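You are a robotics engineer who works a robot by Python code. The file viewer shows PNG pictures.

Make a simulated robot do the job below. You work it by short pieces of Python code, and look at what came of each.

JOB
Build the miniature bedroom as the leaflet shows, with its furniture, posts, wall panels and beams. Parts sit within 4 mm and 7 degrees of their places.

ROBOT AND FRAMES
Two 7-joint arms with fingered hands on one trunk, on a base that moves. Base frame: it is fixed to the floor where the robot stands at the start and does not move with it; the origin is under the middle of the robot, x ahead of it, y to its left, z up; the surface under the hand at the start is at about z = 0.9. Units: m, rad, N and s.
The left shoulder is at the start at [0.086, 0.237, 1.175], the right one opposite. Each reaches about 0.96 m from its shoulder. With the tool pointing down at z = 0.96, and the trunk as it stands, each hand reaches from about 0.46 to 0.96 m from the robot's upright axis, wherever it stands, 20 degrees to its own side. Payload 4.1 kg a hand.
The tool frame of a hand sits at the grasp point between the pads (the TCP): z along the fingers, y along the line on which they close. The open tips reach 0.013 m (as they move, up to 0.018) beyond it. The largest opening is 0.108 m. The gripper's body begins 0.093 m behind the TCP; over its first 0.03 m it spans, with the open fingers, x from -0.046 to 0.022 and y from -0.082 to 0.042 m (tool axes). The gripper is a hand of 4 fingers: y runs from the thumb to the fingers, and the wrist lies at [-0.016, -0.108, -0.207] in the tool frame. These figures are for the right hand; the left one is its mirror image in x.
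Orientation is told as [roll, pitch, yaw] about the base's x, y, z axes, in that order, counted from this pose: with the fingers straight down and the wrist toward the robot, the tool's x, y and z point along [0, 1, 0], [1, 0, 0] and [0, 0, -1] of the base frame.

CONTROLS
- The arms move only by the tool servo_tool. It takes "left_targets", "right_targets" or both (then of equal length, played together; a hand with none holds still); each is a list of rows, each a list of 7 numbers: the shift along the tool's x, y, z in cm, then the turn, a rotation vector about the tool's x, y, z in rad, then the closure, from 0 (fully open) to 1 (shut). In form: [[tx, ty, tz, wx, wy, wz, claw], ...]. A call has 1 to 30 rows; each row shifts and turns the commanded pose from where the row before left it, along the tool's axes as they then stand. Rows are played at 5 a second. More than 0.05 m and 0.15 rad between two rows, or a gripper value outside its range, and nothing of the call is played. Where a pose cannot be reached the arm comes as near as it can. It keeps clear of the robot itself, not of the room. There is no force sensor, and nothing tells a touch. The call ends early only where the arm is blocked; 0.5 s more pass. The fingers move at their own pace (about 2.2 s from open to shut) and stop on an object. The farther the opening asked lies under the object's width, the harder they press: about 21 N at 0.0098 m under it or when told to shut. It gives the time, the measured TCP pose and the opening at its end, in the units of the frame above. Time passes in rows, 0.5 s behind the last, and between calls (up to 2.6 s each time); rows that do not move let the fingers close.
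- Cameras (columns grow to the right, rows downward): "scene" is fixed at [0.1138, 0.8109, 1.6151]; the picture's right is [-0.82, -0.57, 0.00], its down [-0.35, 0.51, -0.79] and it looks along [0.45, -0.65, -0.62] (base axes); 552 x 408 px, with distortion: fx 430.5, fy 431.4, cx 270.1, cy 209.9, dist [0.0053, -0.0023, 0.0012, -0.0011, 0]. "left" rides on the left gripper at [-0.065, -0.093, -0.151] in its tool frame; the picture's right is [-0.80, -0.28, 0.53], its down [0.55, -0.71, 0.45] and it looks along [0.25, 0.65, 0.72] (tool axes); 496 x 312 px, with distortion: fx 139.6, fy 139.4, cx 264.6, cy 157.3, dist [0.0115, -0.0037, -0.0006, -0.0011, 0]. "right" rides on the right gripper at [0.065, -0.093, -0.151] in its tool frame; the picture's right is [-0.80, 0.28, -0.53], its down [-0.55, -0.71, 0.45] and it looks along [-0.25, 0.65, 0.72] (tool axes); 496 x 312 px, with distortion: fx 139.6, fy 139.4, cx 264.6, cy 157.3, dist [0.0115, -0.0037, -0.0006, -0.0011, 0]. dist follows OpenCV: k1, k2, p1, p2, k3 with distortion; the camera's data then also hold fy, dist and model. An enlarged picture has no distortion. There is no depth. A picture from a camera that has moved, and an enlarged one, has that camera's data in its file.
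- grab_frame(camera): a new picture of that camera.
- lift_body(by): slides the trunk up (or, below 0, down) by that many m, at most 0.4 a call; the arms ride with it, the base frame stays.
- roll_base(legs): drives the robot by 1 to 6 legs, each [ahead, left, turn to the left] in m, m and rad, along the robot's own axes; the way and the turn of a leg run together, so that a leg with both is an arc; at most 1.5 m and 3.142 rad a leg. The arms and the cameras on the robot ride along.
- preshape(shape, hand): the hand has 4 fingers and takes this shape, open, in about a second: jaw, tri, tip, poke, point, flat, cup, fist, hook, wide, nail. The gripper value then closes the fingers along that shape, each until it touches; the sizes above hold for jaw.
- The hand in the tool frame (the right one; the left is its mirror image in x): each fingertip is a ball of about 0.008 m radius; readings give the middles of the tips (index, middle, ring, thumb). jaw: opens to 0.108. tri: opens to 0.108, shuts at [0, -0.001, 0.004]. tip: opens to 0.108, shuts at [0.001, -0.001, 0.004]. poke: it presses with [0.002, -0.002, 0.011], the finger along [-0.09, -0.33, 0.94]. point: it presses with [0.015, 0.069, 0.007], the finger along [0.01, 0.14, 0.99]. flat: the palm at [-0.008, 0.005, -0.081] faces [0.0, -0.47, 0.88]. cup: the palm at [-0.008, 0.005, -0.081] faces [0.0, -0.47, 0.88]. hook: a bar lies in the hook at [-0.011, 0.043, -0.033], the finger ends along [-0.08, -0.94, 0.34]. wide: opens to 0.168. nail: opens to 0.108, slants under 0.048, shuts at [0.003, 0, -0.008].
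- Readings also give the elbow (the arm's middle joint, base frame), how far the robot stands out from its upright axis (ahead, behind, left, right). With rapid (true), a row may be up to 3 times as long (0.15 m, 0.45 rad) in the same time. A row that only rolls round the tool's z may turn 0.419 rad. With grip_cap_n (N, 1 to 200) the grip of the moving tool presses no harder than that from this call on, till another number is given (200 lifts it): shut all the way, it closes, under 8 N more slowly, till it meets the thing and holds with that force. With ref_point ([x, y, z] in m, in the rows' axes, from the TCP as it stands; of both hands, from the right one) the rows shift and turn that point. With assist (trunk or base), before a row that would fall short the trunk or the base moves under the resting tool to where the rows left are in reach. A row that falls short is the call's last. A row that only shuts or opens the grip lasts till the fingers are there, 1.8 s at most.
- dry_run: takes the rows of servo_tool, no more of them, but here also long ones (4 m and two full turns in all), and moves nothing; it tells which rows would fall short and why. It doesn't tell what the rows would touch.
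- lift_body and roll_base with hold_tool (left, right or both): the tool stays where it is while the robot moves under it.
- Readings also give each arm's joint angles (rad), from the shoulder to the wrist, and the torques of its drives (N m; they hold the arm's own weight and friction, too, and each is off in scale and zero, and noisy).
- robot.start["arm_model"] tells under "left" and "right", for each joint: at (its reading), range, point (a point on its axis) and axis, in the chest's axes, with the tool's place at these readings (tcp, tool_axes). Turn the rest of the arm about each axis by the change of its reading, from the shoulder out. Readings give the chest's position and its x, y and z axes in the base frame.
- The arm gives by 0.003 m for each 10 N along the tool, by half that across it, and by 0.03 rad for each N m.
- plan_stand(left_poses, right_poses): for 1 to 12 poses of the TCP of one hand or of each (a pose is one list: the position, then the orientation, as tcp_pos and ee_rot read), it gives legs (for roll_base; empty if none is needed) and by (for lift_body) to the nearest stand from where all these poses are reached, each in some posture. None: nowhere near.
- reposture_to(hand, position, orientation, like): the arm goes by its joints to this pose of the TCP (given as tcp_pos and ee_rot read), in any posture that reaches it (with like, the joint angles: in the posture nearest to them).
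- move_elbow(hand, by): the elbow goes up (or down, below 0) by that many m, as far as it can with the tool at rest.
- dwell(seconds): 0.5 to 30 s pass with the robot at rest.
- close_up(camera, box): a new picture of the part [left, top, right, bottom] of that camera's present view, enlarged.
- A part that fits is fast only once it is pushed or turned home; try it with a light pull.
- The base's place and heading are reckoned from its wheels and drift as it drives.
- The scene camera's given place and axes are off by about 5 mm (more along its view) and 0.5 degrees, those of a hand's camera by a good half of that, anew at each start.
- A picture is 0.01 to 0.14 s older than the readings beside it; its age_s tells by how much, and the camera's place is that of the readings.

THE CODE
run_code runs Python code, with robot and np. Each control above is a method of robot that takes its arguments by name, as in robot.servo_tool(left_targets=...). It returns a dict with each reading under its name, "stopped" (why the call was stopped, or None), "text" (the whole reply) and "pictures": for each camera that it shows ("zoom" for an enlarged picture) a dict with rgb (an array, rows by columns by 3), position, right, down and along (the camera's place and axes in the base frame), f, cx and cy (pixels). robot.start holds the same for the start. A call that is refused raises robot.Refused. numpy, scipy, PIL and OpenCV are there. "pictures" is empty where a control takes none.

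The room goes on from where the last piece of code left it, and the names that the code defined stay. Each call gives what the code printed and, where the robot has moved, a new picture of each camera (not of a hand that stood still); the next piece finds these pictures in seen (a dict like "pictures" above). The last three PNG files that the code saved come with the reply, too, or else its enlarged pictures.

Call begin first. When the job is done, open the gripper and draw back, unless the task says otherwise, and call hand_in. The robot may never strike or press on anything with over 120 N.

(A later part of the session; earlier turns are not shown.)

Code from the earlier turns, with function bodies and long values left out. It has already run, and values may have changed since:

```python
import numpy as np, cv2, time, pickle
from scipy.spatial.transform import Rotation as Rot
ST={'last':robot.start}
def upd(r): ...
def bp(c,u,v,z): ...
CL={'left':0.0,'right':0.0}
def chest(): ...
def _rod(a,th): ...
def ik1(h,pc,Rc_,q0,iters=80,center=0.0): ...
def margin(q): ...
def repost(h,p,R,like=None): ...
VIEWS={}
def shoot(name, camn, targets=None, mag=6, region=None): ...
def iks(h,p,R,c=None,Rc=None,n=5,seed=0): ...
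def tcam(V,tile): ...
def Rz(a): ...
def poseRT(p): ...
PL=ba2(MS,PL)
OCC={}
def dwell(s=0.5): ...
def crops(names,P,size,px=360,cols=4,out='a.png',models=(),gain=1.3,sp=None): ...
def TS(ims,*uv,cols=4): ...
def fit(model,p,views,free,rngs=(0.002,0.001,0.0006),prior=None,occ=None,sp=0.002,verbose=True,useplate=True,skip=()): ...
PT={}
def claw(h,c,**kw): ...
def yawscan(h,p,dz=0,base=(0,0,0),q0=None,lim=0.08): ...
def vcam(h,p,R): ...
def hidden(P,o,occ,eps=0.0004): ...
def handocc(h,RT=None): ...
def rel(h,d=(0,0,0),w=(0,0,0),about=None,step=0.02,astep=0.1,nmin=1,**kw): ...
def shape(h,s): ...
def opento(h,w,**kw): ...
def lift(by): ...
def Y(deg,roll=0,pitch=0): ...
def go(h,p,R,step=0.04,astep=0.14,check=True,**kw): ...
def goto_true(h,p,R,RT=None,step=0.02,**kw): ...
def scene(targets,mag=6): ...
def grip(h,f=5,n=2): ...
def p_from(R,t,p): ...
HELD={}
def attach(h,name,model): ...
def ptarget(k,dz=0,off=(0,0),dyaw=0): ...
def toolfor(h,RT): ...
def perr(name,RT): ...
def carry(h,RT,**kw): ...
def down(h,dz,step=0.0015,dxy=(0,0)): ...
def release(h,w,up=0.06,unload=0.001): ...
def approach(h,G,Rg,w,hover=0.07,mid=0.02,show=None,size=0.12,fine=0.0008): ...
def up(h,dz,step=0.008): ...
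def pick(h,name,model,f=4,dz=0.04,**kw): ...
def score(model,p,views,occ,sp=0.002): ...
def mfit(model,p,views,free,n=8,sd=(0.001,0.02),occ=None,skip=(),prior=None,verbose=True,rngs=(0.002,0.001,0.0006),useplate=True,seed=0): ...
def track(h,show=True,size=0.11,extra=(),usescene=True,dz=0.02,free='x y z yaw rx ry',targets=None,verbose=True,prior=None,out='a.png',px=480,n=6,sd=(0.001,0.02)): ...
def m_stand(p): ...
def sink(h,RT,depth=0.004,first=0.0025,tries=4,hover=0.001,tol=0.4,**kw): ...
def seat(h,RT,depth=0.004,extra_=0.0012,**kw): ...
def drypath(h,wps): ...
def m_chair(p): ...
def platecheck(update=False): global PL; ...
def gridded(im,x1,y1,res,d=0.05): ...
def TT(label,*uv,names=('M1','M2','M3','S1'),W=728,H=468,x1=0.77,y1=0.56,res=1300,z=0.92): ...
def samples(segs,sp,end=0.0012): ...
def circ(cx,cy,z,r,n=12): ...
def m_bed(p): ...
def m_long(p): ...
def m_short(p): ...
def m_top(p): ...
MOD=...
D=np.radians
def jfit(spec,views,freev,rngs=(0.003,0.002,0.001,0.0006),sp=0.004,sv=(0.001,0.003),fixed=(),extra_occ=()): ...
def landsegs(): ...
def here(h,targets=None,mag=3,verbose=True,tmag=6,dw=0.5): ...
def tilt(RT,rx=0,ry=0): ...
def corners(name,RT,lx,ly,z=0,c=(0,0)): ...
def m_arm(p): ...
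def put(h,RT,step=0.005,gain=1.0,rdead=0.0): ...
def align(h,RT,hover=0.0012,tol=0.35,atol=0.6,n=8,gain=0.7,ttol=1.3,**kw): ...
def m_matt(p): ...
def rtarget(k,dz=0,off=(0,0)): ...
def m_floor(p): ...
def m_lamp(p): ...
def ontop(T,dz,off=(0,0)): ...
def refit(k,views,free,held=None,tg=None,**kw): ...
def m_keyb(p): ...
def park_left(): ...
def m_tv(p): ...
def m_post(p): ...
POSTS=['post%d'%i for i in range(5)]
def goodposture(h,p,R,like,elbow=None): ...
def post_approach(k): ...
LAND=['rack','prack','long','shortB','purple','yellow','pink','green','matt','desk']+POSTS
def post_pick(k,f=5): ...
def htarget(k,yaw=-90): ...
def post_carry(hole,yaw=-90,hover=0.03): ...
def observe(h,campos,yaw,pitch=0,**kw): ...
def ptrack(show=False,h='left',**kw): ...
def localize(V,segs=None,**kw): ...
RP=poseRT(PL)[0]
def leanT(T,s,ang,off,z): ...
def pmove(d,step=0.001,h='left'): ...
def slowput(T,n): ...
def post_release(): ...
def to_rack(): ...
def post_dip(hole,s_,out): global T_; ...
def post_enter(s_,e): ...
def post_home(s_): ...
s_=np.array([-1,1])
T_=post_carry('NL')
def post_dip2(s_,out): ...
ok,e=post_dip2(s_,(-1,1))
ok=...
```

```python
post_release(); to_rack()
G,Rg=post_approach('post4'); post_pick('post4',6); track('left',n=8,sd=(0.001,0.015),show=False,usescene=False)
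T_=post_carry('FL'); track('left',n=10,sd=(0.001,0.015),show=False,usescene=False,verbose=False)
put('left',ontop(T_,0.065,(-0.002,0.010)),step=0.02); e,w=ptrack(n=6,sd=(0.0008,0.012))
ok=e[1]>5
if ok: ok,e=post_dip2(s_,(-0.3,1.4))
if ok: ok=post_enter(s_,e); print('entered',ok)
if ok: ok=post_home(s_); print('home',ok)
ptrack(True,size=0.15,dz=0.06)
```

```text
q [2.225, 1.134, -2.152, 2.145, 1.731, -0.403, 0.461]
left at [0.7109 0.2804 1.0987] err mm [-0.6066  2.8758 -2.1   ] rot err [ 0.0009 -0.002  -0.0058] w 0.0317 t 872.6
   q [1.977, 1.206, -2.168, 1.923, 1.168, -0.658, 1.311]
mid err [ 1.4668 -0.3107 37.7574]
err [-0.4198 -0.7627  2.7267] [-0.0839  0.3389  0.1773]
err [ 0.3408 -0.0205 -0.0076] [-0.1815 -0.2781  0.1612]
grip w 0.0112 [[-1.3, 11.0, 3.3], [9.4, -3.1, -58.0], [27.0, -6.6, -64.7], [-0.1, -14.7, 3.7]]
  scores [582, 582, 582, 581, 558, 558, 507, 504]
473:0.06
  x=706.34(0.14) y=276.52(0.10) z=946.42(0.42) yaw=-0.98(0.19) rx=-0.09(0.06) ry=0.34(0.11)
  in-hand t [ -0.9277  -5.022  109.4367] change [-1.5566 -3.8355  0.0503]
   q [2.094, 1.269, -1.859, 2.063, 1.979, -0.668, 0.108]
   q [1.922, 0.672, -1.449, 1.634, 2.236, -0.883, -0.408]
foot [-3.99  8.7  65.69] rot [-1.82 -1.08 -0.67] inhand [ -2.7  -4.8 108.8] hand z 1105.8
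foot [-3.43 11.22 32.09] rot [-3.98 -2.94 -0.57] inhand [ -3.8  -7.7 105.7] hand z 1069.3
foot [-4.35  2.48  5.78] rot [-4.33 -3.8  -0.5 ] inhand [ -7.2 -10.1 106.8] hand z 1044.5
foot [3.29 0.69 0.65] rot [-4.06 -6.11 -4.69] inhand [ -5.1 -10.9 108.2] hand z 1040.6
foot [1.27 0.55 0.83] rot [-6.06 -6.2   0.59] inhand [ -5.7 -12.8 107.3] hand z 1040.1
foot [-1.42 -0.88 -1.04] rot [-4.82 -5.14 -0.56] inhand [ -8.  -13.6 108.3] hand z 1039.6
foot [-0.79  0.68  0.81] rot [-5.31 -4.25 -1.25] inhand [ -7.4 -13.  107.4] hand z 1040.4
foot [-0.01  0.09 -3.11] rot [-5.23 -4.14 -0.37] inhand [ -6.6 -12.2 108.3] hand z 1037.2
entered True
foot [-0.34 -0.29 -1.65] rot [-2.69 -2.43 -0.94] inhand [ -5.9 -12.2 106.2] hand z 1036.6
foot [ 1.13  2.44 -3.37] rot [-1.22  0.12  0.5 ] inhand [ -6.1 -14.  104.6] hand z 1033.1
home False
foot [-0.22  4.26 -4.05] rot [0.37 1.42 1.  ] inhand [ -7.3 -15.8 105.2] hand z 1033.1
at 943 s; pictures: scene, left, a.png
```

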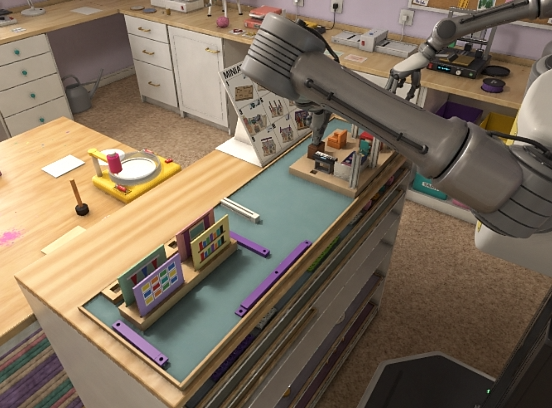

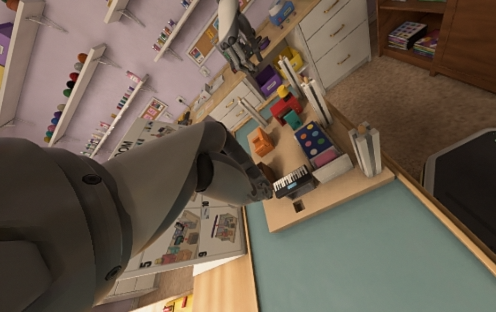

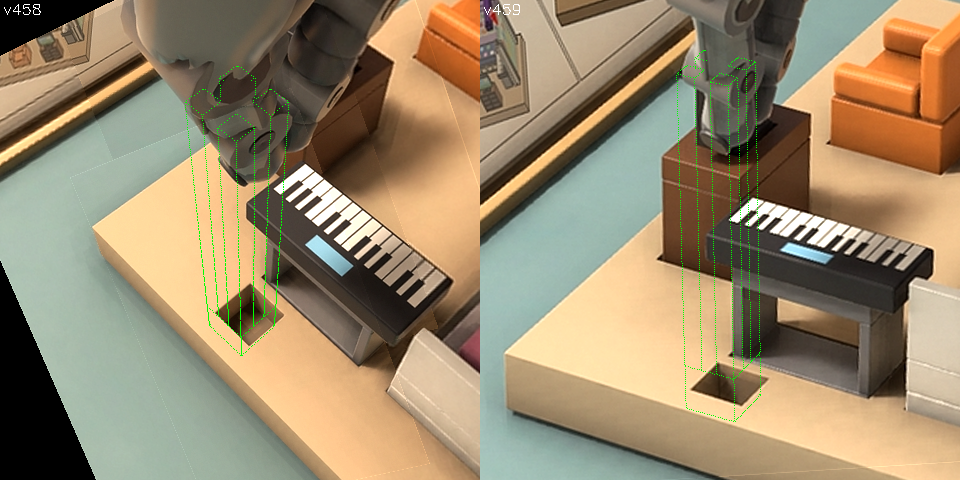

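```python
print(ST['last']['left_gripper_width'],ST['last']['left_fingertips'])
HELD.pop('left'); R,t=ST['left_RT']; go('left',[t[0],t[1]+0.03,1.12],R,verbose=False); opento('left',0.04)
go('left',[0.66,0.22,1.12],Y(-20),verbose=False)
P0=bp(tcam(VIEWS['S1'],VIEWS['S1']['full']),240,211,0.917); print(P0)
here('left',[P0,P0+[0.04,0,0],P0-[0.04,0,0]]); VL=ST['left_V']; S=scene([P0,[0.63,0.3,0.97],[0.63,0.45,0.97],[0.59,0.22,0.915]])
for k in('shortB','long','pink','yellow','green','purple'):
    q=fit(MOD[k],PT[k],[VL,S],'x y yaw'.split(),(0.002,0.001,0.0006),skip=(k,),occ=VL['occ'],verbose=False); print(k,[round((q[a]-PT[k][a])*1000,2) for a in('x','y','yaw')])
A=crops([VL,S],P0,0.17,480,2,gain=1.1)
```

```text
0.0 [[-0.0024, 0.0026, 0.0037], [0.0091, -0.0046, -0.0513], [0.0266, -0.0068, -0.0606], [-0.0007, -0.0101, 0.0034]]
   q [1.932, 0.735, -1.66, 1.85, 2.044, -0.583, -0.243]
   q [2.051, 1.243, -2.149, 2.075, 1.232, -0.579, 1.096]
[0.6647 0.1395 0.917 ]
loc v460 inl 946 / 1245 med 0.096 dv [-0.4904  1.4714 -1.2672 -1.5598  1.0624 -2.7228]
true [0.661  0.2209 1.1183] rpy deg [ -0.161   -0.3294 -20.2558] read-true [-0.941  -0.3483  1.2218]
shortB [-0.05, 0.01, -1.73]
long [0.01, 0.04, -0.34]
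pink [-0.0, -0.08, 0.29]
yellow [-0.02, -0.03, 1.0]
green [-0.1, -0.07, 1.35]
purple [-0.1, -0.0, 0.83]
at 951 s; pictures: scene, left, a.png
```

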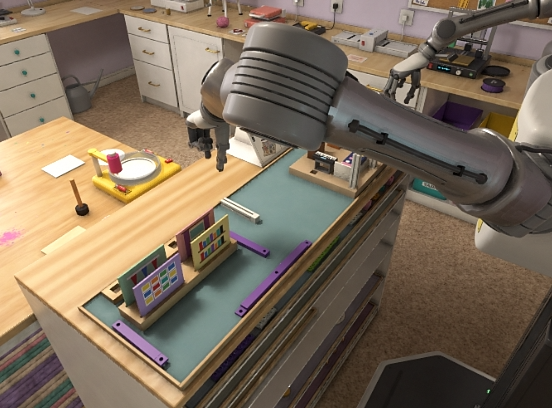

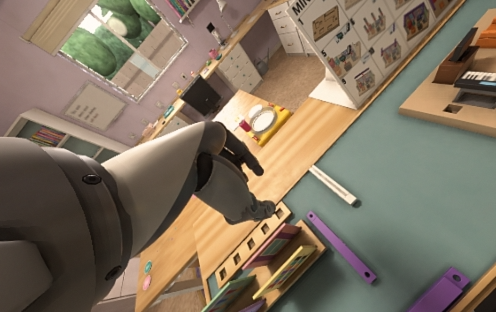

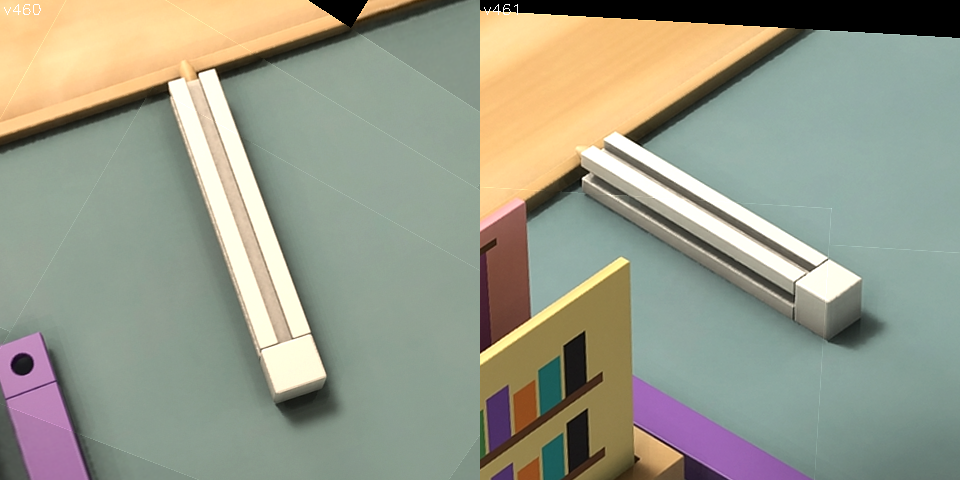

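```python
a=TS(A,(276,405),(829,340),cols=2) if False else None
p1=TS(A,(326,377),(862,282),cols=2); p2=TS(A,(274,392),(829,300),cols=2); p3=TS(A,(215,70),(613,132),cols=2); p4=TS(A,(169,82),(582,153),cols=2)
ax=((p3+p4)-(p1+p2)); ax/=np.linalg.norm(ax); print(ax)
zax=ax; xax=np.array([0,0,-1.])-zax*(-zax[2]); xax/=np.linalg.norm(xax); RL=np.stack([xax,np.cross(zax,xax),zax],1)
_poseRT=poseRT
def poseRT(p):
    R,t=_poseRT(p); return (R@p['R0'] if p.get('R0') is not None else R),t
_pf=p_from
def p_from(R,t,p):
    if p.get('R0') is not None:
        q=dict(p); q.update(R0=R.copy(),x=t[0],y=t[1],z=t[2],yaw=0.,rx=0.,ry=0.); return q
    return _pf(R,t,p)
t0=(p1+p2)/2+xax*0.009
q=dict(PT['post4'],R0=RL,x=t0[0],y=t0[1],z=t0[2],yaw=0.,rx=0.,ry=0.)
PT['post4']=mfit(m_post,q,[VL,S],'x y z yaw rx ry'.split(),n=6,sd=(0.0007,0.01),occ=VL['occ']); OCC['post4']=m_post(PT['post4'])[1][0]
crops([VL,S],P0,0.17,420,2,gain=1.0,models=[m_post(PT['post4'])]); Rp,tp=poseRT(PT['post4']); print(Rp,tp)
def Ry(a): return _rod(np.array([0,1.,0]),D(a))
yw=np.degrees(np.arctan2(Rp[1,2],Rp[0,2])); Rg=Rz(D(yw))@Ry(8)@Y(-90); C=tp+Rp@[0,0,0.093]; G=np.array([C[0],C[1],0.9075+0.0115])-Rg@[0,-0.001,0.0036]; print(yw,G)
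Rrel=Rg.T@Rp; trel=Rg.T@(tp-G)
c,Rc=chest()
for yv in(0,-45,-90):
    Rpost=RP@Rz(D(yv))@np.eye(3); Rt=Rpost@Rrel.T; 
    for dz in(-0.1,0,0.1):
        pt=ptarget('FL',-0.016)[1]-Rt@trel if yv==-90 else np.array([0.64,0.05,1.02])
        print(yv,dz,Rt[:,2].round(2),[(o[0],o[1].round(2),o[2].round(2)) for o in iks('left',pt,Rt,c+[0,0,dz],Rc,n=3) if o[1][4]>-0.5 or True][:2])
```

```text
[0.6067 0.1328 0.9234] [0.03, 0.03]
[0.6078 0.1508 0.9264] [0.43, 0.43]
[0.7271 0.1235 0.9254] [0.7, 0.7]
[0.728  0.1408 0.9259] [0.07, 0.07]
[ 0.9968 -0.0797  0.0068]
  scores [1191, 1190, 1189, 1188, 1184, 1167]
557:0.08 572:0.15
  x=607.19(0.05) y=141.59(0.05) z=916.42(0.08) yaw=0.14(0.04) rx=-0.59(0.14) ry=0.01(0.07)
[[ 0.0065  0.0773  0.997 ]
 [-0.0108  0.997  -0.0772]
 [-0.9999 -0.0103  0.0074]] [0.6072 0.1416 0.9164]
-4.428601633626274 [0.7003 0.1334 0.9226]
0 -0.1 [ 0.99 -0.03 -0.15] [(0.4, array([ 0.44,  0.22, -0.08,  2.1 , -2.46,  1.03,  1.5 ]), array([0.27, 0.3 , 0.82])), (0.36, array([ 1.34,  1.04, -1.7 ,  2.16, -0.55, -0.79,  0.59]), array([0.38, 0.48, 1.16]))]
0 0 [ 0.99 -0.03 -0.15] [(0.52, array([ 1.13,  0.94, -1.68,  2.  , -0.79, -0.78,  0.67]), array([0.38, 0.47, 1.18])), (0.5, array([ 0.8 ,  0.88, -1.3 ,  2.01, -0.64, -0.63,  0.26]), array([0.33, 0.48, 1.08]))]
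0 0.1 [ 0.99 -0.03 -0.15] [(0.75, array([ 0.62,  0.76, -1.23,  1.77, -1.  , -0.48,  0.47]), array([0.3 , 0.46, 1.12])), (0.74, array([ 0.96,  0.83, -1.67,  1.77, -1.04, -0.74,  0.82]), array([0.37, 0.46, 1.21]))]
-45 -0.1 [ 0.68 -0.72 -0.15] [(0.89, array([ 0.62,  0.54, -0.27,  1.58, -1.22,  1.12,  0.64]), array([0.32, 0.4 , 0.9 ])), (0.88, array([ 0.73,  0.82, -0.67,  1.63, -0.8 ,  0.8 ,  0.42]), array([0.33, 0.47, 0.97]))]
-45 0 [ 0.68 -0.72 -0.15] [(1.01, array([ 0.57,  0.67, -0.59,  1.51, -0.91,  0.9 ,  0.27]), array([0.3 , 0.44, 1.  ])), (0.92, array([ 0.73,  0.88, -1.  ,  1.6 , -0.42,  0.67, -0.05]), array([0.32, 0.49, 1.08]))]
-45 0.1 [ 0.68 -0.72 -0.15] [(1.08, array([ 0.56,  0.68, -0.85,  1.37, -0.62,  0.84, -0.11]), array([0.29, 0.44, 1.1 ])), (1.01, array([ 0.78,  0.86, -1.32,  1.5 , -0.  ,  0.67, -0.53]), array([0.33, 0.47, 1.17]))]
-90 -0.1 [-0.03 -0.99 -0.15] [(0.66, array([ 1.4 ,  0.6 , -1.63,  1.2 ,  0.04,  1.35, -0.29]), array([0.46, 0.33, 1.12])), (0.56, array([ 1.16,  0.49, -1.12,  1.1 , -0.42,  1.45,  0.  ]), array([0.44, 0.32, 1.03]))]
-90 0 [-0.03 -0.99 -0.15] [(0.6, array([ 1.26,  0.49, -1.65,  1.04, -0.03,  1.4 , -0.39]), array([0.45, 0.31, 1.15])), (0.5, array([ 1.06,  0.4 , -1.17,  0.94, -0.48,  1.51, -0.16]), array([0.43, 0.3 , 1.09]))]
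-90 0.1 [-0.03 -0.99 -0.15] [(0.48, array([ 1.13,  0.33, -1.68,  0.73, -0.07,  1.53, -0.51]), array([0.43, 0.26, 1.19])), (0.39, array([ 1.01,  0.27, -1.28,  0.64, -0.47,  1.62, -0.37]), array([0.42, 0.25, 1.15]))]
at 951 s; pictures: a.png
```

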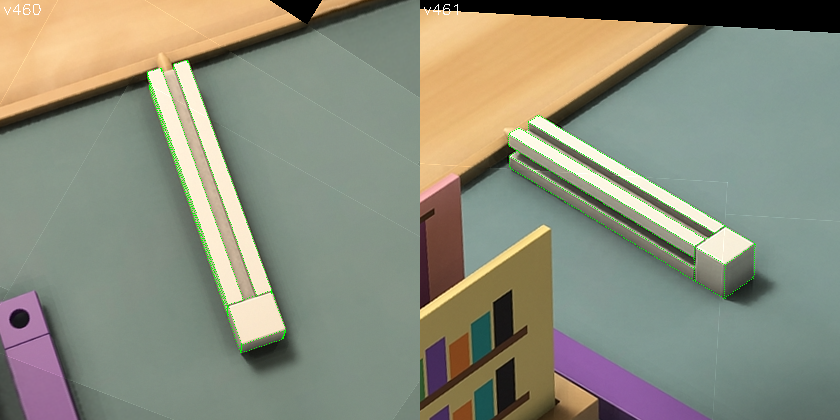

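```python
Rg=Rz(D(yw))@Ry(4)@Y(-90); G=np.array([C[0],C[1],0.9075+0.010])-Rg@[0,-0.001,0.0036]
Rrel=Rg.T@Rp; trel=Rg.T@(tp-G)
Rfin=RP@Rz(D(-90))@Rrel.T; pfin=ptarget('FL',-0.016)[1]-Rfin@trel
Rmid=Rz(D(-35))@Ry(-40)@Y(-90); Rmid2=RP@Rz(D(-70))@Rrel.T
WPS=[(G+[0,0,0.1],Rg),(G,Rg),([0.66,0.10,1.03],Rg),([0.62,0.03,1.08],Rmid),([0.60,-0.02,1.09],Rmid2),(pfin+[0,0.012,0.075],Rfin),(pfin,Rfin)]
def ikpath(h,q,wps,n=8,verbose=True):
    c,Rc=chest(); q=np.array(q,float); p0,Ra=wps[0]; out=[]
    for p,R in wps:
        rv=Rot.from_matrix(Ra.T@R).as_rotvec(); worst=(9,0)
        for s in np.linspace(0,1,n+1)[1:]:
            q,e,pts=ik1(h,Rc.T@(np.array(p0)+(np.array(p)-p0)*s-c),Rc.T@Ra@Rot.from_rotvec(rv*s).as_matrix(),q,15,0.05); worst=(min(worst[0],margin(q)),max(worst[1],e))
        if verbose: print(q.round(2),'margin %.2f err %.4f'%worst,'elbow',(c+Rc@pts[3]).round(2))
        p0,Ra=np.array(p),R
for o in iks('left',*WPS[0],n=3)[:5]:
    print('start',o[1].round(2)); ikpath('left',o[1],WPS[:1]+WPS[2:])
```

```text
start [ 1.31  0.77 -1.05  1.29  2.   -1.33 -0.92]
[ 1.3   0.77 -1.02  1.29  1.98 -1.34 -0.91] margin 0.67 err 0.0000 elbow [0.44 0.4  1.22]
[ 1.27  0.81 -1.01  1.51  1.94 -1.27 -0.74] margin 0.68 err 0.0000 elbow [0.43 0.42 1.22]
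[ 1.1   0.91 -0.86  2.01  1.7  -0.93 -1.23] margin 0.50 err 0.0000 elbow [0.39 0.47 1.19]
[ 0.76  0.56 -0.4   1.68  2.21 -1.26 -2.53] margin 0.47 err 0.0000 elbow [0.36 0.39 1.03]
[ 0.91  0.28 -0.34  1.34  2.18 -1.68 -2.61] margin 0.33 err 0.0000 elbow [0.41 0.28 1.04]
[ 0.85  0.19 -0.33  1.22  2.06 -1.74 -2.75] margin 0.25 err 0.0000 elbow [0.39 0.25 1.02]
at 951 s; pictures: none, as the robot has not moved
```

```python
shape('left','tri'); opento('left',0.032)
repost('left',G+[0,0,0.17],Rg,goodposture('left',G+[0,0,0.17],Rg,[1.3,0.8,-1.02,1.29,1.98,-1.34,-0.91]))
Rl=Rot.from_rotvec(RP@np.array([-1,-1,0])*D(6)).as_matrix()
print(drypath('left',WPS[1:6]+[(ptarget('FL')[1]+Rl@(-Rfin@trel),Rl@Rfin),WPS[6]]))
approach('left',G,Rg,0.032,hover=0.08,mid=0.025,fine=0.0009,show=[m_post(PT['post4'])],size=0.12); print(ST['last']['left_fingertips'])
```

```text
repost None [0.7004 0.1331 1.0917] [1.367, 0.805, -0.949, 1.319, 2.005, -1.431, -0.831] [0.4376, 0.405, 1.255] 957.0
every row is in reach
left at [0.7002 0.1335 0.9988] err mm [ 0.1178  0.1089 -2.2912] rot err [0.001  0.0001 0.0001] w 0.0325 t 958.1
   q [1.258, 0.77, -1.009, 1.314, 1.953, -1.325, -0.911]
mid err [-0.1309 -0.5237 25.5707]
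err [-0.233  -0.2947  0.3822] [ 0.0826 -0.0224 -0.0666]
[[-0.0087, 0.0238, 0.0043], [0.0093, 0.0243, 0.0036], [0.0266, -0.0068, -0.0606], [0.0014, -0.0254, 0.0023]]
at 962 s; pictures: scene, left, a.png
```

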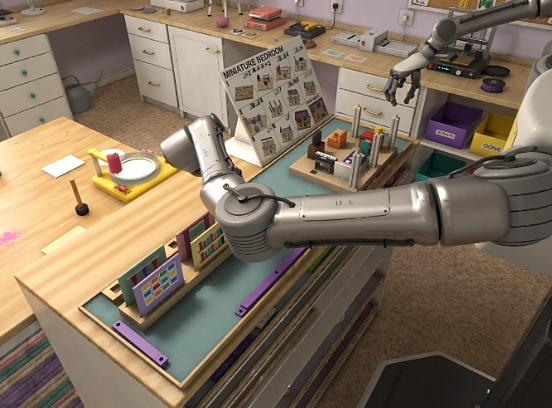

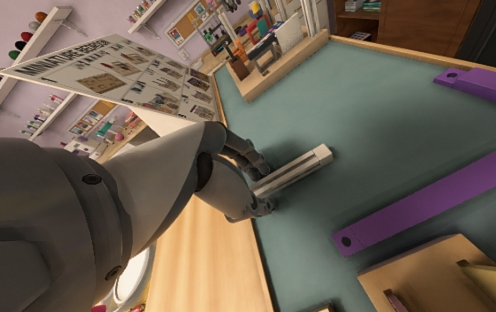

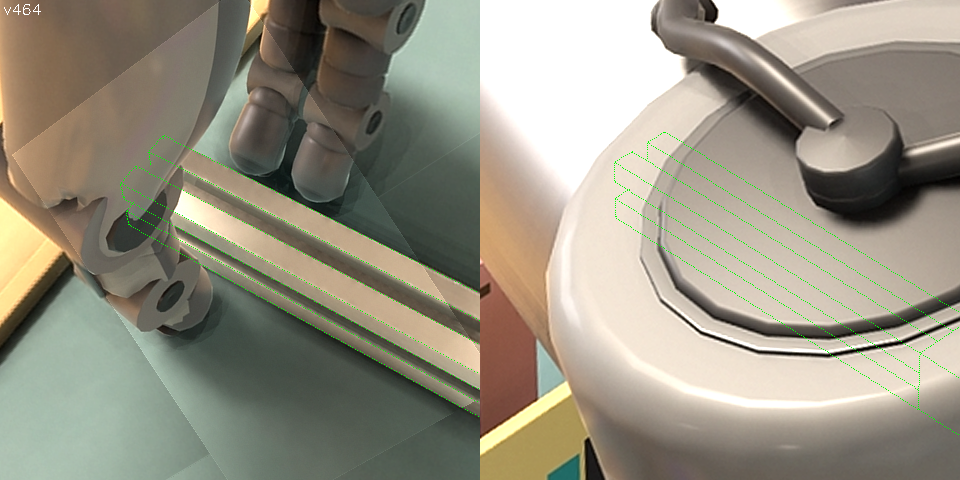

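```python
_track=track
def gapnow(h):
    t=np.array(ST['last'][h+'_fingertips']); return t[0,1]-t[3,1]-0.016
def track(h,*a,**k):
    H=HELD[h]
    if CL[h]>=1 and H.get('gap') is not None and gapnow(h)<H['gap']-0.0065: raise RuntimeError('hand is empty? gap %.4f'%gapnow(h))
    return _track(h,*a,**k)
_grip=grip
def grip(h,f=5,n=2):
    r=_grip(h,f,n)
    if h in HELD: HELD[h]['gap']=gapnow(h)
    return r
OCC.pop('post4'); attach('left','post4',m_post); HELD['left']['targets']=[[0,0,0.012],[0,0,0.055],[0,0,0.10]]
opento('left',0.026); grip('left',6); up('left',0.015,0.004)
track('left',n=8,sd=(0.001,0.02),usescene=False,show=False); Ra=HELD['left']['R'].copy()
dwell(4); track('left',n=6,sd=(0.001,0.02),usescene=False,size=0.16,dz=0.06); print(np.degrees(Rot.from_matrix(Ra@Rrel.T).as_rotvec()),np.degrees(Rot.from_matrix(HELD['left']['R']@Rrel.T).as_rotvec()),ST['last']['left_fingertips'])
```

```text
grip w 0.0134 [[-9.9, 13.5, 3.5], [9.3, 14.6, 4.3], [27.0, -2.9, -71.1], [-0.3, -16.2, 3.0]]
  scores [498, 498, 497, 497, 496, 239, 178, 132]
408:0.06
  x=606.90(0.08) y=139.41(0.21) z=932.47(0.36) yaw=0.24(0.22) rx=2.54(0.19) ry=0.57(0.35)
  in-hand t [-92.9532   0.4218  10.5149] change [-0.4888  1.6181 -0.9925]
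  scores [496, 496, 496, 496, 495, 133]
407:0.06
  x=606.94(0.08) y=139.94(0.21) z=932.29(0.36) yaw=-0.14(0.21) rx=-0.88(0.19) ry=0.05(0.35)
  in-hand t [-92.9297  -0.1044  10.6639] change [ 0.0235 -0.5261  0.149 ]
[ 2.3738 -0.7722 -0.4728] [ 1.5097 -0.7518 -0.2665] [[-0.0099, 0.0135, 0.0035], [0.0094, 0.0148, 0.0034], [0.027, -0.0029, -0.0711], [-0.0003, -0.0162, 0.003]]
at 973 s; pictures: scene, left, a.png
```

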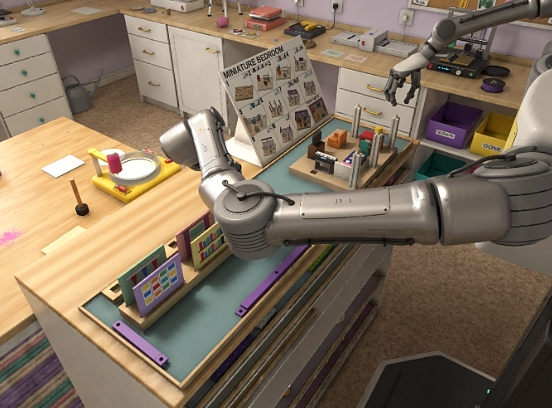

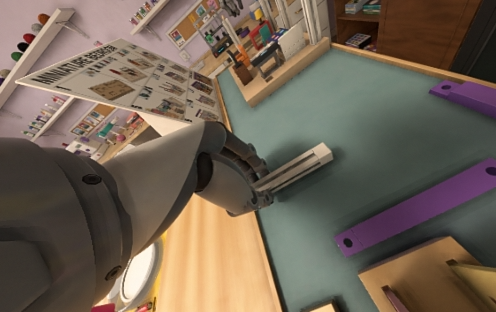

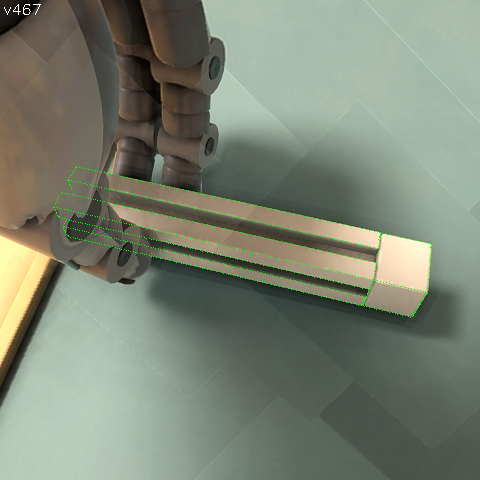

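```python
for p,R in WPS[2:5]:
    go('left',p,R,step=0.02,astep=0.1,verbose=False); print(round(gapnow('left'),4),ST['last']['left_elbow'])
ST['left_RT']=(R,np.array(p)); T_=htarget('FL',-90)
track('left',n=8,sd=(0.001,0.02),usescene=False,show=False)
carry('left',ontop(T_,0.06,(-0.002,0.014)),step=0.015,astep=0.1)
LAND+=['post0','post1','post2','post3','stand','bed']
e,w=ptrack(True,n=8,sd=(0.001,0.012),size=0.2,dz=0.03); print(ST['last']['left_elbow'])
```

```text
q [1.269, 0.829, -1.002, 1.548, 1.944, -1.264, -0.726]
0.0133 [0.4227, 0.4212, 1.2197]
   q [1.086, 0.915, -0.855, 2.025, 1.688, -0.929, -1.218]
0.014 [0.3886, 0.4668, 1.1868]
   q [0.778, 0.599, -0.442, 1.695, 2.265, -1.223, -2.553]
0.014 [0.3635, 0.4042, 1.0425]
  scores [549, 549, 549, 549, 549, 549, 549, 147]
406:0.08
  x=601.19(0.09) y=-23.97(0.43) z=994.38(0.07) yaw=1.16(0.17) rx=-0.57(0.40) ry=0.47(0.09)
  in-hand t [-93.4564   0.9856  11.4017] change [-0.5268  1.09    0.7378]
left at [ 0.5829 -0.0889  1.0864] err mm [ 0.6956 -0.4462  0.9985] rot err [ 0.0036 -0.0004  0.0017] w 0.014 t 981.5
   q [0.988, 0.379, -0.51, 1.311, 2.347, -1.618, -2.719]
foot [-0.15 16.37 59.06] rot [ 1.33 -0.29 -0.35] inhand [-94.7   0.4   9.6] hand z 1085.5
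[0.4232, 0.3072, 1.0754]
at 982 s; pictures: scene, left, a.png
```

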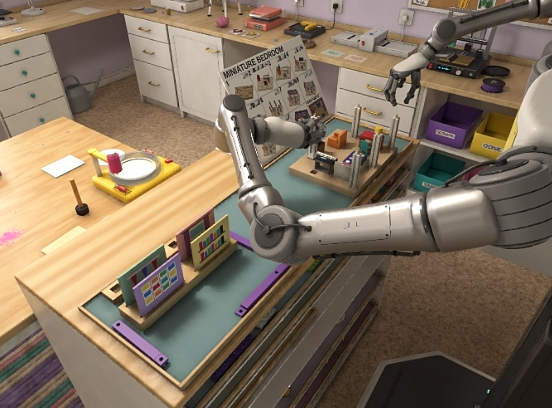

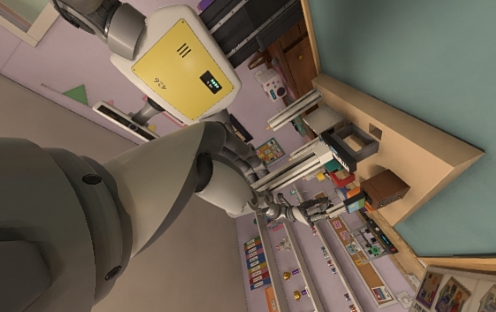

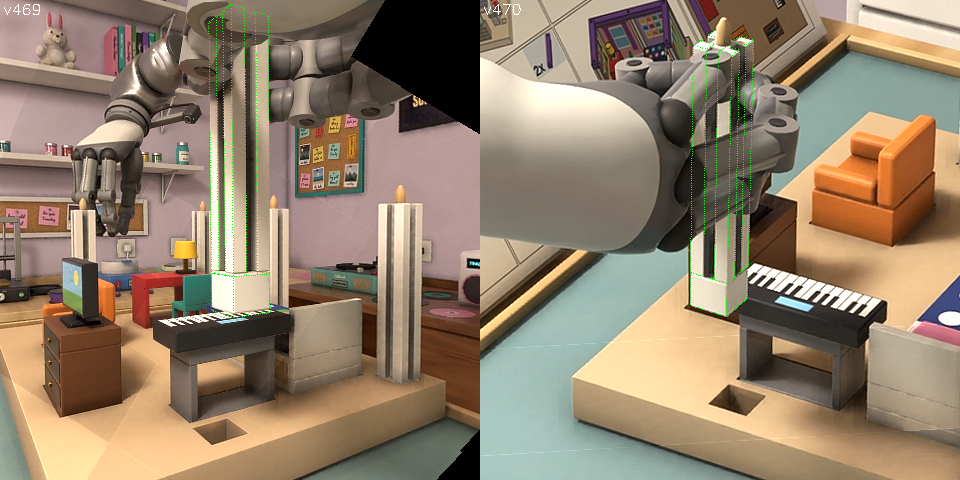

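```python
r=upd(robot.move_elbow(hand='left',by=0.04)); print(r['left_elbow'],r['left_joint angles'])
e,w=ptrack()
p,R=toolfor('left',leanT(T_,s_,6,(0,0),0.0)); p2,R2=toolfor('left',ontop(T_,-0.017)); print(drypath('left',[(p,R),(p2,R2)]))
ok,e=post_dip2(s_,(-0.3,1.4)); print(ok,ST['last']['left_elbow'],ST['last']['left_joint angles'])
ptrack(True)
```

```text
[0.4357, 0.3288, 1.1163] [1.089, 0.483, -0.74, 1.281, 2.545, -1.515, -2.854]
foot [-0.34 16.62 58.93] rot [ 1.3  -0.31 -0.84] inhand [-93.4   0.2   9.4] hand z 1084.1
every row is in reach
foot [-0.9   6.2  28.86] rot [-3.18 -2.96 -0.06] inhand [-93.4   0.1   9.2] hand z 1053.4
foot [0.56 2.3  6.74] rot [-5.47 -6.43  1.34] inhand [-93.6  -0.2   8. ] hand z 1030.5
foot [ 1.15 -1.91  6.36] rot [-6.29 -6.4  -0.48] inhand [-93.5  -0.3   9.3] hand z 1029.9
foot [-0.09 -0.97 -0.23] rot [-5.9  -6.35 -1.44] inhand [-93.1   0.2   9.3] hand z 1023.1
foot [-0.38 -1.62 -1.85] rot [-6.3  -5.36 -0.02] inhand [-93.4   1.7   9.9] hand z 1021.9
True [0.3989, 0.2933, 1.0295] [0.876, 0.312, -0.492, 1.271, 2.258, -1.644, -2.964]
foot [-0.51 -1.75 -1.82] rot [-6.26 -5.34 -0.12] inhand [-93.4   1.7  10. ] hand z 1022.0
at 992 s; pictures: scene, left, a.png
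```

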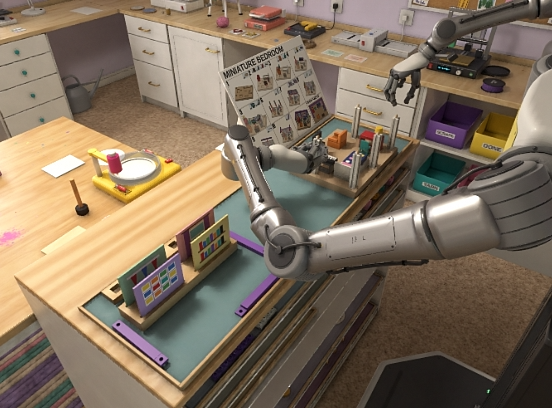

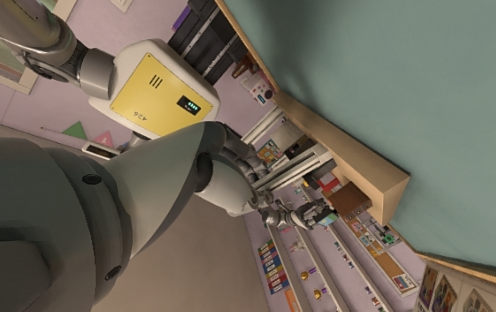

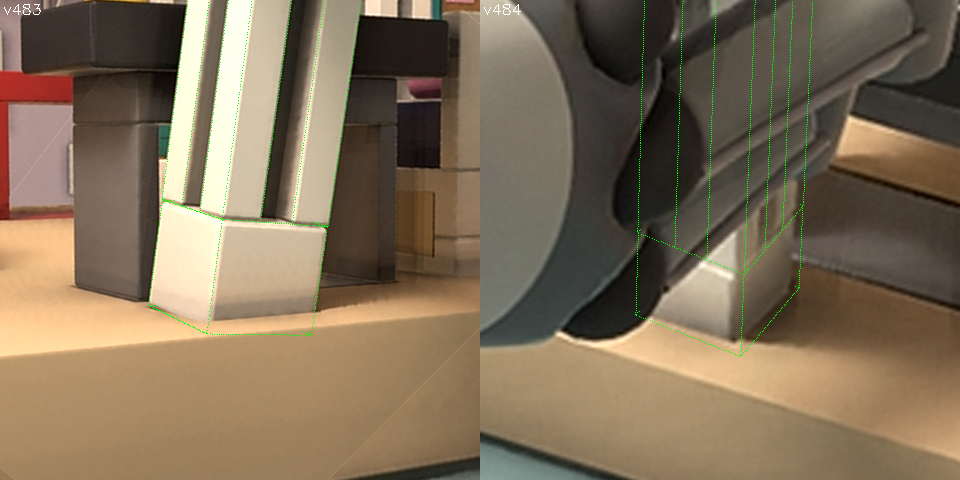

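```python
PKW=dict(n=5,sd=(0.0006,0.008),usescene=False)
e,w=ptrack()
pmove([0,0.3,-1.5]); e,w=ptrack()
ok=e[2]<-2.5
if ok: ok=post_home(s_); print('home',ok)
ptrack(True,size=0.12,dz=0.04); print(ST['last']['left_elbow'],ST['last']['left_joint angles'])
```

```text
foot [-0.44 -1.64 -1.92] rot [-5.66 -5.7   0.51] inhand [-93.5   1.7   9.8] hand z 1022.0
foot [-0.42 -1.71 -3.05] rot [-5.67 -5.29  0.75] inhand [-93.5   2.4   9.7] hand z 1020.9
foot [-0.5  -1.51 -3.58] rot [-3.73 -3.03  1.26] inhand [-93.5   2.8  11.1] hand z 1021.2
foot [-1.12 -1.83 -5.89] rot [-1.36  0.4  -0.85] inhand [-93.4   3.   13. ] hand z 1019.5
foot [ -0.54  -1.07 -10.62] rot [-0.63  0.47  0.29] inhand [-93.2   4.3  14. ] hand z 1014.9
foot [ -0.38  -0.99 -15.9 ] rot [ 0.06 -0.21  0.21] inhand [-92.5   3.7  15. ] hand z 1009.0
home True
foot [ -0.55  -1.16 -15.95] rot [-0.1  -0.07  0.46] inhand [-92.5   3.9  15.2] hand z 1009.0
[0.4127, 0.2768, 1.051] [0.948, 0.293, -0.534, 1.183, 2.227, -1.677, -2.852]
at 1002 s; pictures: scene, left, a.png
```

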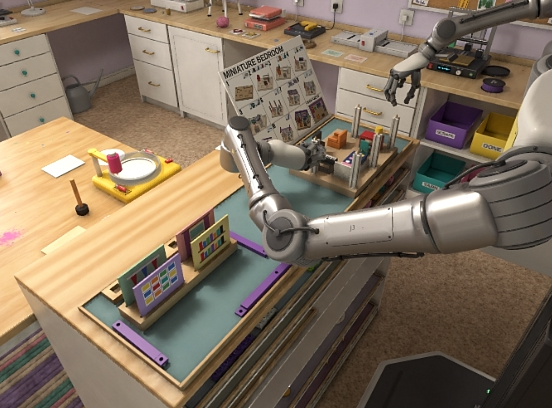

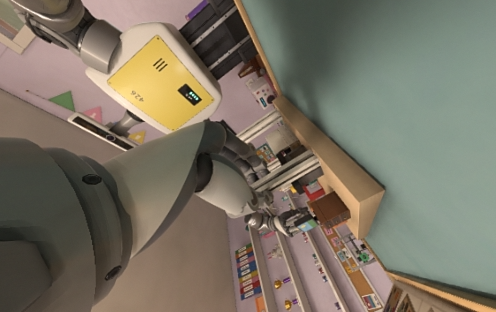

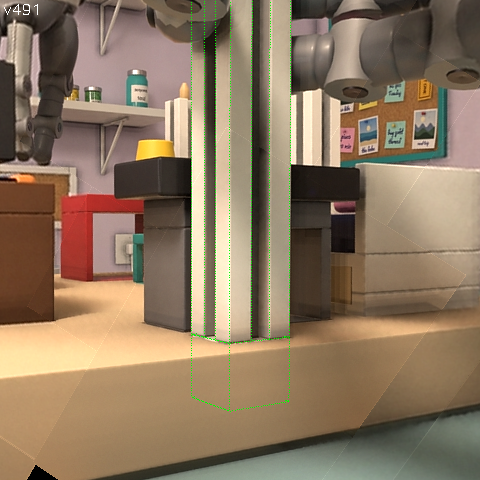

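```python
down('left',-0.0005); opento('left',0.036); R,t=ST['left_RT']; goto_true('left',t+RP@[0,0.035,0.005],R,step=0.008); HELD.pop('left')
go('left',[0.60,-0.01,1.11],Rmid2,verbose=False); go('left',[0.62,0.03,1.12],Rmid,verbose=False); go('left',[0.62,0.06,1.10],Y(-60),verbose=False)
HOLE=dict(post0='NM',post1='NR',post2='FR',post3='NL',post4='FL')
PT['post4'].pop('R0')
for k,hn in HOLE.items(): PT[k]=p_from(*ptarget(hn,-0.016),PT[k]); OCC[k]=m_post(PT[k])[1][0]
LAND=[k for k in LAND if k not in POSTS+['stand','bed']]
def survey_posts(views,show=True):
    for k,hn in HOLE.items():
        q=mfit(m_post,PT[k],views,'x y z yaw rx ry'.split(),n=3,sd=(0.0003,0.005),skip=(k,),occ=[handocc('left'),handocc('right')],verbose=False,rngs=(0.0015,0.001,0.0006),prior={a:(v,0.0005) for a,v in zip('xyz',ptarget(hn,-0.016)[1])})
        PT[k]=q; OCC[k]=m_post(q)[1][0]; R,t=poseRT(q); T=ptarget(hn)
        print(hn,'foot',(T[0].T@(t-T[1])*1000).round(2),'top',(T[0].T@(t+R@[0,0,0.1208]-T[1])*1000).round(2),'yaw %.1f'%np.degrees(q['yaw']-PL['yaw']))
TG=[ptarget(hn,z)[1] for hn in HOLE.values() for z in(0.025,0.085)]
here('left',TG,verbose=False); VL=ST['left_V']; here('right',TG,mag=4,verbose=False); VR=ST['right_V']
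go('left',[0.60,0.35,1.15],Y(-15),verbose=False); park_left(); S=platecheck(); shoot(S['name'],'scene',targets=TG)
survey_posts([VL,VR,S]); crops([S],[0.53,-0.23,0.98],0.26,720,1,gain=1.1,models=[m_post(PT[k]) for k in POSTS]);
```

```text
q [0.782, 0.609, -0.401, 1.705, 2.271, -1.248, -2.52]
   q [1.152, 0.927, -0.81, 2.025, 1.742, -0.977, -1.176]
   q [1.269, 0.929, -0.979, 2.018, 1.407, -1.133, 0.307]
   q [1.051, 1.56, -0.827, 2.18, 1.37, -1.114, 0.716]
repost None [0.4793 0.6812 1.1697] [-0.274, 1.522, 0.616, 1.869, 1.262, -1.391, 0.614] [0.0573, 0.6212, 1.2379] 1017.9
left at [0.3311 0.7796 1.099 ] err mm [ 1.1 -0.4 -1. ] rot err [-0.0028  0.0028 -0.0044] w 0.036 t 1020.0
   q [-0.538, 1.19, 0.918, 1.915, 1.014, -1.497, 0.609]
plate shift mm 0.06 0.07 deg 0.01
NM foot [ -0.13  -0.05 -15.72] top [ -0.19   0.12 105.08] yaw 0.6
NR foot [ -0.02  -0.29 -15.7 ] top [  0.08  -0.14 105.1 ] yaw 0.2
FR foot [ -0.09  -0.17 -15.59] top [ -0.24  -0.19 105.21] yaw -0.0
NL foot [ -0.16  -0.28 -15.84] top [ -0.18   0.01 104.96] yaw -0.2
FL foot [  0.07  -0.18 -15.75] top [ -0.09   0.03 105.05] yaw -1.7
at 1020 s; pictures: scene, left, a.png
```

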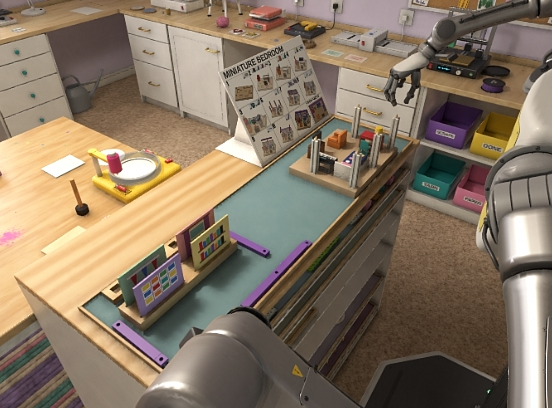

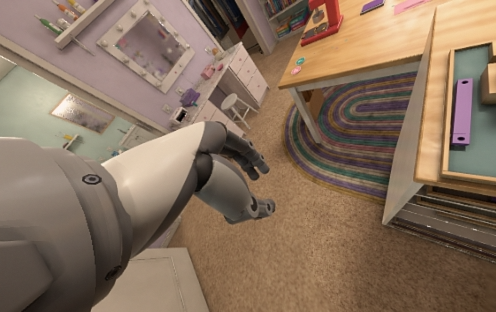

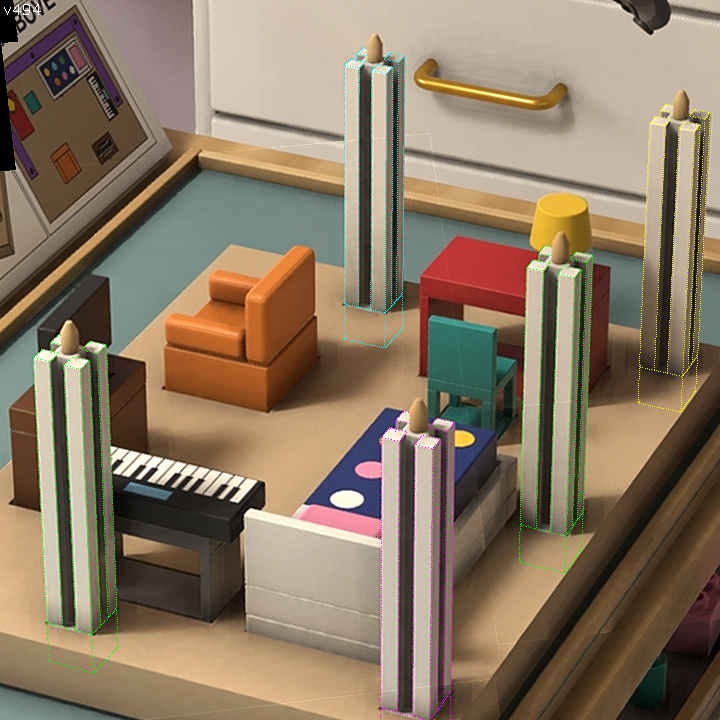

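```python
import time, inspect
print(PT.keys()); print(MOD.keys()); print(OCC.keys()); print(LAND); print(VIEWS.keys())
r=robot.grab_frame(camera='scene')
from PIL import Image
Image.fromarray(r['pictures']['scene']['rgb']).resize((1104,816),Image.LANCZOS).save('s.png')
```

```text
dict_keys(['dresser', 'desk', 'stand', 'chair', 'bed', 'long', 'shortB', 'matt', 'rack', 'prack', 'purple', 'yellow', 'pink', 'green', 'arm', 'lamp', 'keyb', 'tv', 'post0', 'post1', 'post2', 'post3', 'post4'])
dict_keys(['dresser', 'stand', 'desk', 'chair', 'bed', 'long', 'shortB', 'shortA', 'matt', 'rack', 'prack', 'purple', 'yellow', 'pink', 'green', 'arm', 'lamp', 'keyb', 'tv', 'post0', 'post1', 'post2', 'post3', 'post4'])
dict_keys(['desk', 'stand', 'dresser', 'long', 'shortB', 'rack', 'prack', 'purple', 'yellow', 'pink', 'green', 'bed', 'arm', 'chair', 'matt', 'lamp', 'keyb', 'tv', 'post0', 'post1', 'post2', 'post3', 'post4'])
['rack', 'prack', 'long', 'shortB', 'purple', 'yellow', 'pink', 'green', 'matt', 'desk']
dict_keys(['L3', 'L4', 'L5', 'L7', 'L8', 'M1', 'M2', 'M3', 'S1', 'R2', 'R3', 'R4', 'R5', 'R6', 'v1', 'v2', 'v3', 'v4', 'v5', 'v6', 'v7', 'v8', 'L6bad', 'v9', 'v10', 'v11', 'v12', 'v13', 'v14', 'v15', 'v16', 'v17', 'v18', 'v19', 'v20', 'v21', 'v22', 'v23', 'v24', 'v25', 'v26', 'v27', 'v28', 'v29', 'v30', 'v31', 'v32', 'v33', 'v34', 'v35', 'v36', 'v37', 'v38', 'v39', 'v40', 'v41', 'v42', 'v43', 'v44', 'v45', 'v46', 'v47', 'v48', 'v49', 'v50', 'v51', 'v52', 'v53', 'v54', 'v55', 'v56', 'v57', 'v58', 'v59', 'v60', 'v61', 'v62', 'v63', 'v64', 'v65', 'v66', 'v67', 'v68', 'v69', 'v70', 'v71', 'v72', 'v73', 'v74', 'v75', 'v76', 'v77', 'v78', 'v79', 'v80', 'v81', 'v82', 'v83', 'v84', 'v85', 'v86', 'v87', 'v88', 'v89', 'v90', 'v91', 'v92', 'v93', 'v94', 'v95', 'v96', 'v97', 'v98', 'v99',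 'v100', 'v101', 'v102', 'v103', 'v104', 'v105', 'v106', 'v107', 'v108', 'v109', 'v110', 'v111', 'v112', 'v113', 'v114', 'v115', 'v116', 'v117', 'v118', 'v119', 'v120', 'v121', 'v122', 'v123', 'v124', 'v125', 'v126', 'v127', 'v128', 'v129', 'v130', 'v131', 'v132', 'v133', 'v134', 'v135', 'v136', 'v137', 'v138', 'v139', 'v140', 'v141', 'v142', 'v143', 'v144', 'v145', 'v146', 'v147', 'v148', 'v149', 'v150', 'v151', 'v152', 'v153', 'v154', 'v155', 'v156', 'v157', 'v158', 'v159', 'v160', 'v161', 'v162', 'v163', 'v164', 'v165', 'v166', 'v167', 'v168', 'v169', 'v170', 'v171', 'v172', 'v173', 'v174', 'v175', 'v176', 'v177', 'v178', 'v179', 'v180', 'v181', 'v182', 'v183', 'v184', 'v185', 'v186', 'v187', 'v188', 'v189', 'v190', 'v191', 'v192', 'v193', 'v194', 'v195', 'v196', 'v197', 'v198', 'v199', 'v200', 'v201', 'v202', 'v203', 'v204', 'v205', 'v206', 'v207', 'v208', 'v209', 'v210', 'v211', 'v212', 'v213', 'v214', 'v215', 'v216', 'v217', 'v218', 'v219', 'v220', 'v221', 'v222', 'v223', 'v224', 'v225', 'v226', 'v227', 'v228', 'v229', 'v230', 'v231', 'v232', 'v233', 'v234', 'v235', 'v236', 'v237', 'v238', 'v239', 'v240', 'v241', 'v242', 'v243', 'v244', 'v245', 'v246', 'v247', 'v248', 'v249', 'v250', 'v251', 'v252', 'v253', 'v254', 'v255', 'v256', 'v257', 'v258', 'v259', 'v260', 'v261', 'v262', 'v263', 'v264', 'v265', 'v266', 'v267', 'v268', 'v269', 'v270', 'v271', 'v272', 'v273', 'v274', 'v275', 'v276', 'v277', 'v278', 'v279', 'v280', 'v281', 'v282', 'v283', 'v284', 'v285', 'v286', 'v287', 'v288', 'v289', 'v290', 'v291', 'v292', 'v293', 'v294', 'v295', 'v296', 'v297', 'v298', 'v299', 'v300', 'v301', 'v302', 'v303', 'v304', 'v305', 'v306', 'v307', 'v308', 'v309', 'v310', 'v311', 'v312', 'v313', 'v314', 'v315', 'v316', 'v317', 'v318', 'v319', 'v320', 'v321', 'v322', 'v323', 'v324',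 'v325', 'v326', 'v327', 'v328', 'v329', 'v330', 'v331', 'v332', 'v333', 'v334', 'v335', 'v336', 'v337', 'v338', 'v339', 'v340', 'v341', 'v342', 'v343', 'v344', 'v345', 'v346', 'v347', 'v348', 'v349', 'v350', 'v351', 'v352', 'v353', 'v354', 'v355', 'v356', 'v357', 'v358', 'v359', 'v360', 'v361', 'v362', 'v363', 'v364', 'v365', 'v366', 'v367', 'v368', 'v369', 'v370', 'v371', 'v372', 'v373', 'v374', 'v375', 'v376', 'v377', 'v378', 'v379', 'v380', 'v381', 'v382', 'v383', 'v384', 'v385', 'v386', 'v387', 'v388', 'v389', 'v390', 'v391', 'v392', 'v393', 'v394', 'v395', 'v396', 'v397', 'v398', 'v399', 'v400', 'v401', 'v402', 'v403', 'v404', 'v405', 'v406', 'v407', 'v408', 'v409', 'v410', 'v411', 'v412', 'v413', 'v414', 'v415', 'v416', 'v417', 'v418', 'v419', 'v420', 'v421', 'v422', 'v423', 'v424', 'v425', 'v426', 'v427', 'v428', 'v429', 'v430', 'v431', 'v432', 'v433', 'v434', 'v435', 'v436', 'v437', 'v438', 'v439', 'v440', 'v441', 'v442', 'v443', 'v444', 'v445', 'v446', 'v447', 'v448', 'v449', 'v450', 'v451', 'v452', 'v453', 'v454', 'v455', 'v456', 'v457', 'v458', 'v459', 'v460', 'v461', 'v462', 'v463', 'v464', 'v465', 'v466', 'v467', 'v468', 'v469', 'v470', 'v471', 'v472', 'v473', 'v474', 'v475', 'v476', 'v477', 'v478', 'v479', 'v480', 'v481', 'v482', 'v483', 'v484', 'v485', 'v486', 'v487', 'v488', 'v489', 'v490', 'v491', 'v492', 'v493', 'v494'])
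at 1020 s; pictures: s.png
```

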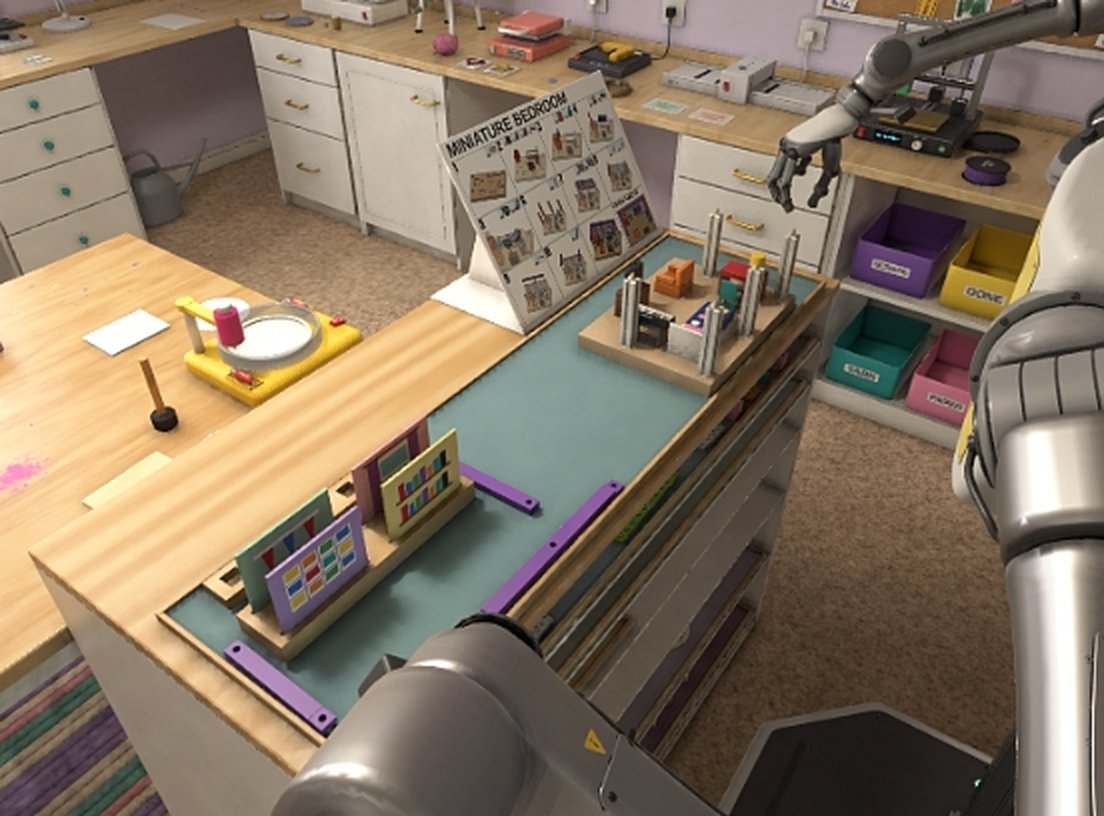

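```python
r=robot.grab_frame(camera='right')
Image.fromarray(r['pictures']['right']['rgb']).resize((1488,936),Image.LANCZOS).save('a.png')
for n in ['R2','R3','R4','R5','R6','L3','L4','L5','L7','L8','M1','M2','M3']:
    V=VIEWS[n]; print(n,V['cam'],np.round(V['full']['position'],3),np.round(V['full']['along'],2),len(V['tiles']))
```

```text
R2 right [ 0.448 -0.457  1.232] [ 0.68 -0.12 -0.72] 13
R3 right [ 0.516 -0.462  1.22 ] [ 0.56  0.42 -0.71] 12
R4 right [ 0.598 -0.446  1.215] [ 0.51 -0.3  -0.81] 17
R5 right [ 0.536 -0.272  1.274] [ 0.39 -0.21 -0.9 ] 13
R6 right [ 0.549 -0.384  1.223] [ 0.3   0.63 -0.72] 11
L3 left [ 0.559 -0.221  1.202] [ 0.7   0.01 -0.71] 11
L4 left [ 0.577 -0.177  1.201] [ 0.61  0.34 -0.72] 11
L5 left [ 0.552 -0.26   1.272] [ 0.4   0.18 -0.9 ] 12
L7 left [ 0.565 -0.113  1.22 ] [ 0.3  -0.63 -0.72] 12
L8 left [0.468 0.014 1.212] [ 0.56 -0.34 -0.75] 10
M1 left [0.504 0.19  1.26 ] [ 0.63  0.01 -0.78] 12
M2 left [0.561 0.352 1.268] [ 0.49  0.25 -0.83] 14
M3 left [0.506 0.564 1.258] [ 0.62  0.06 -0.78] 14
at 1020 s; pictures: a.png
```

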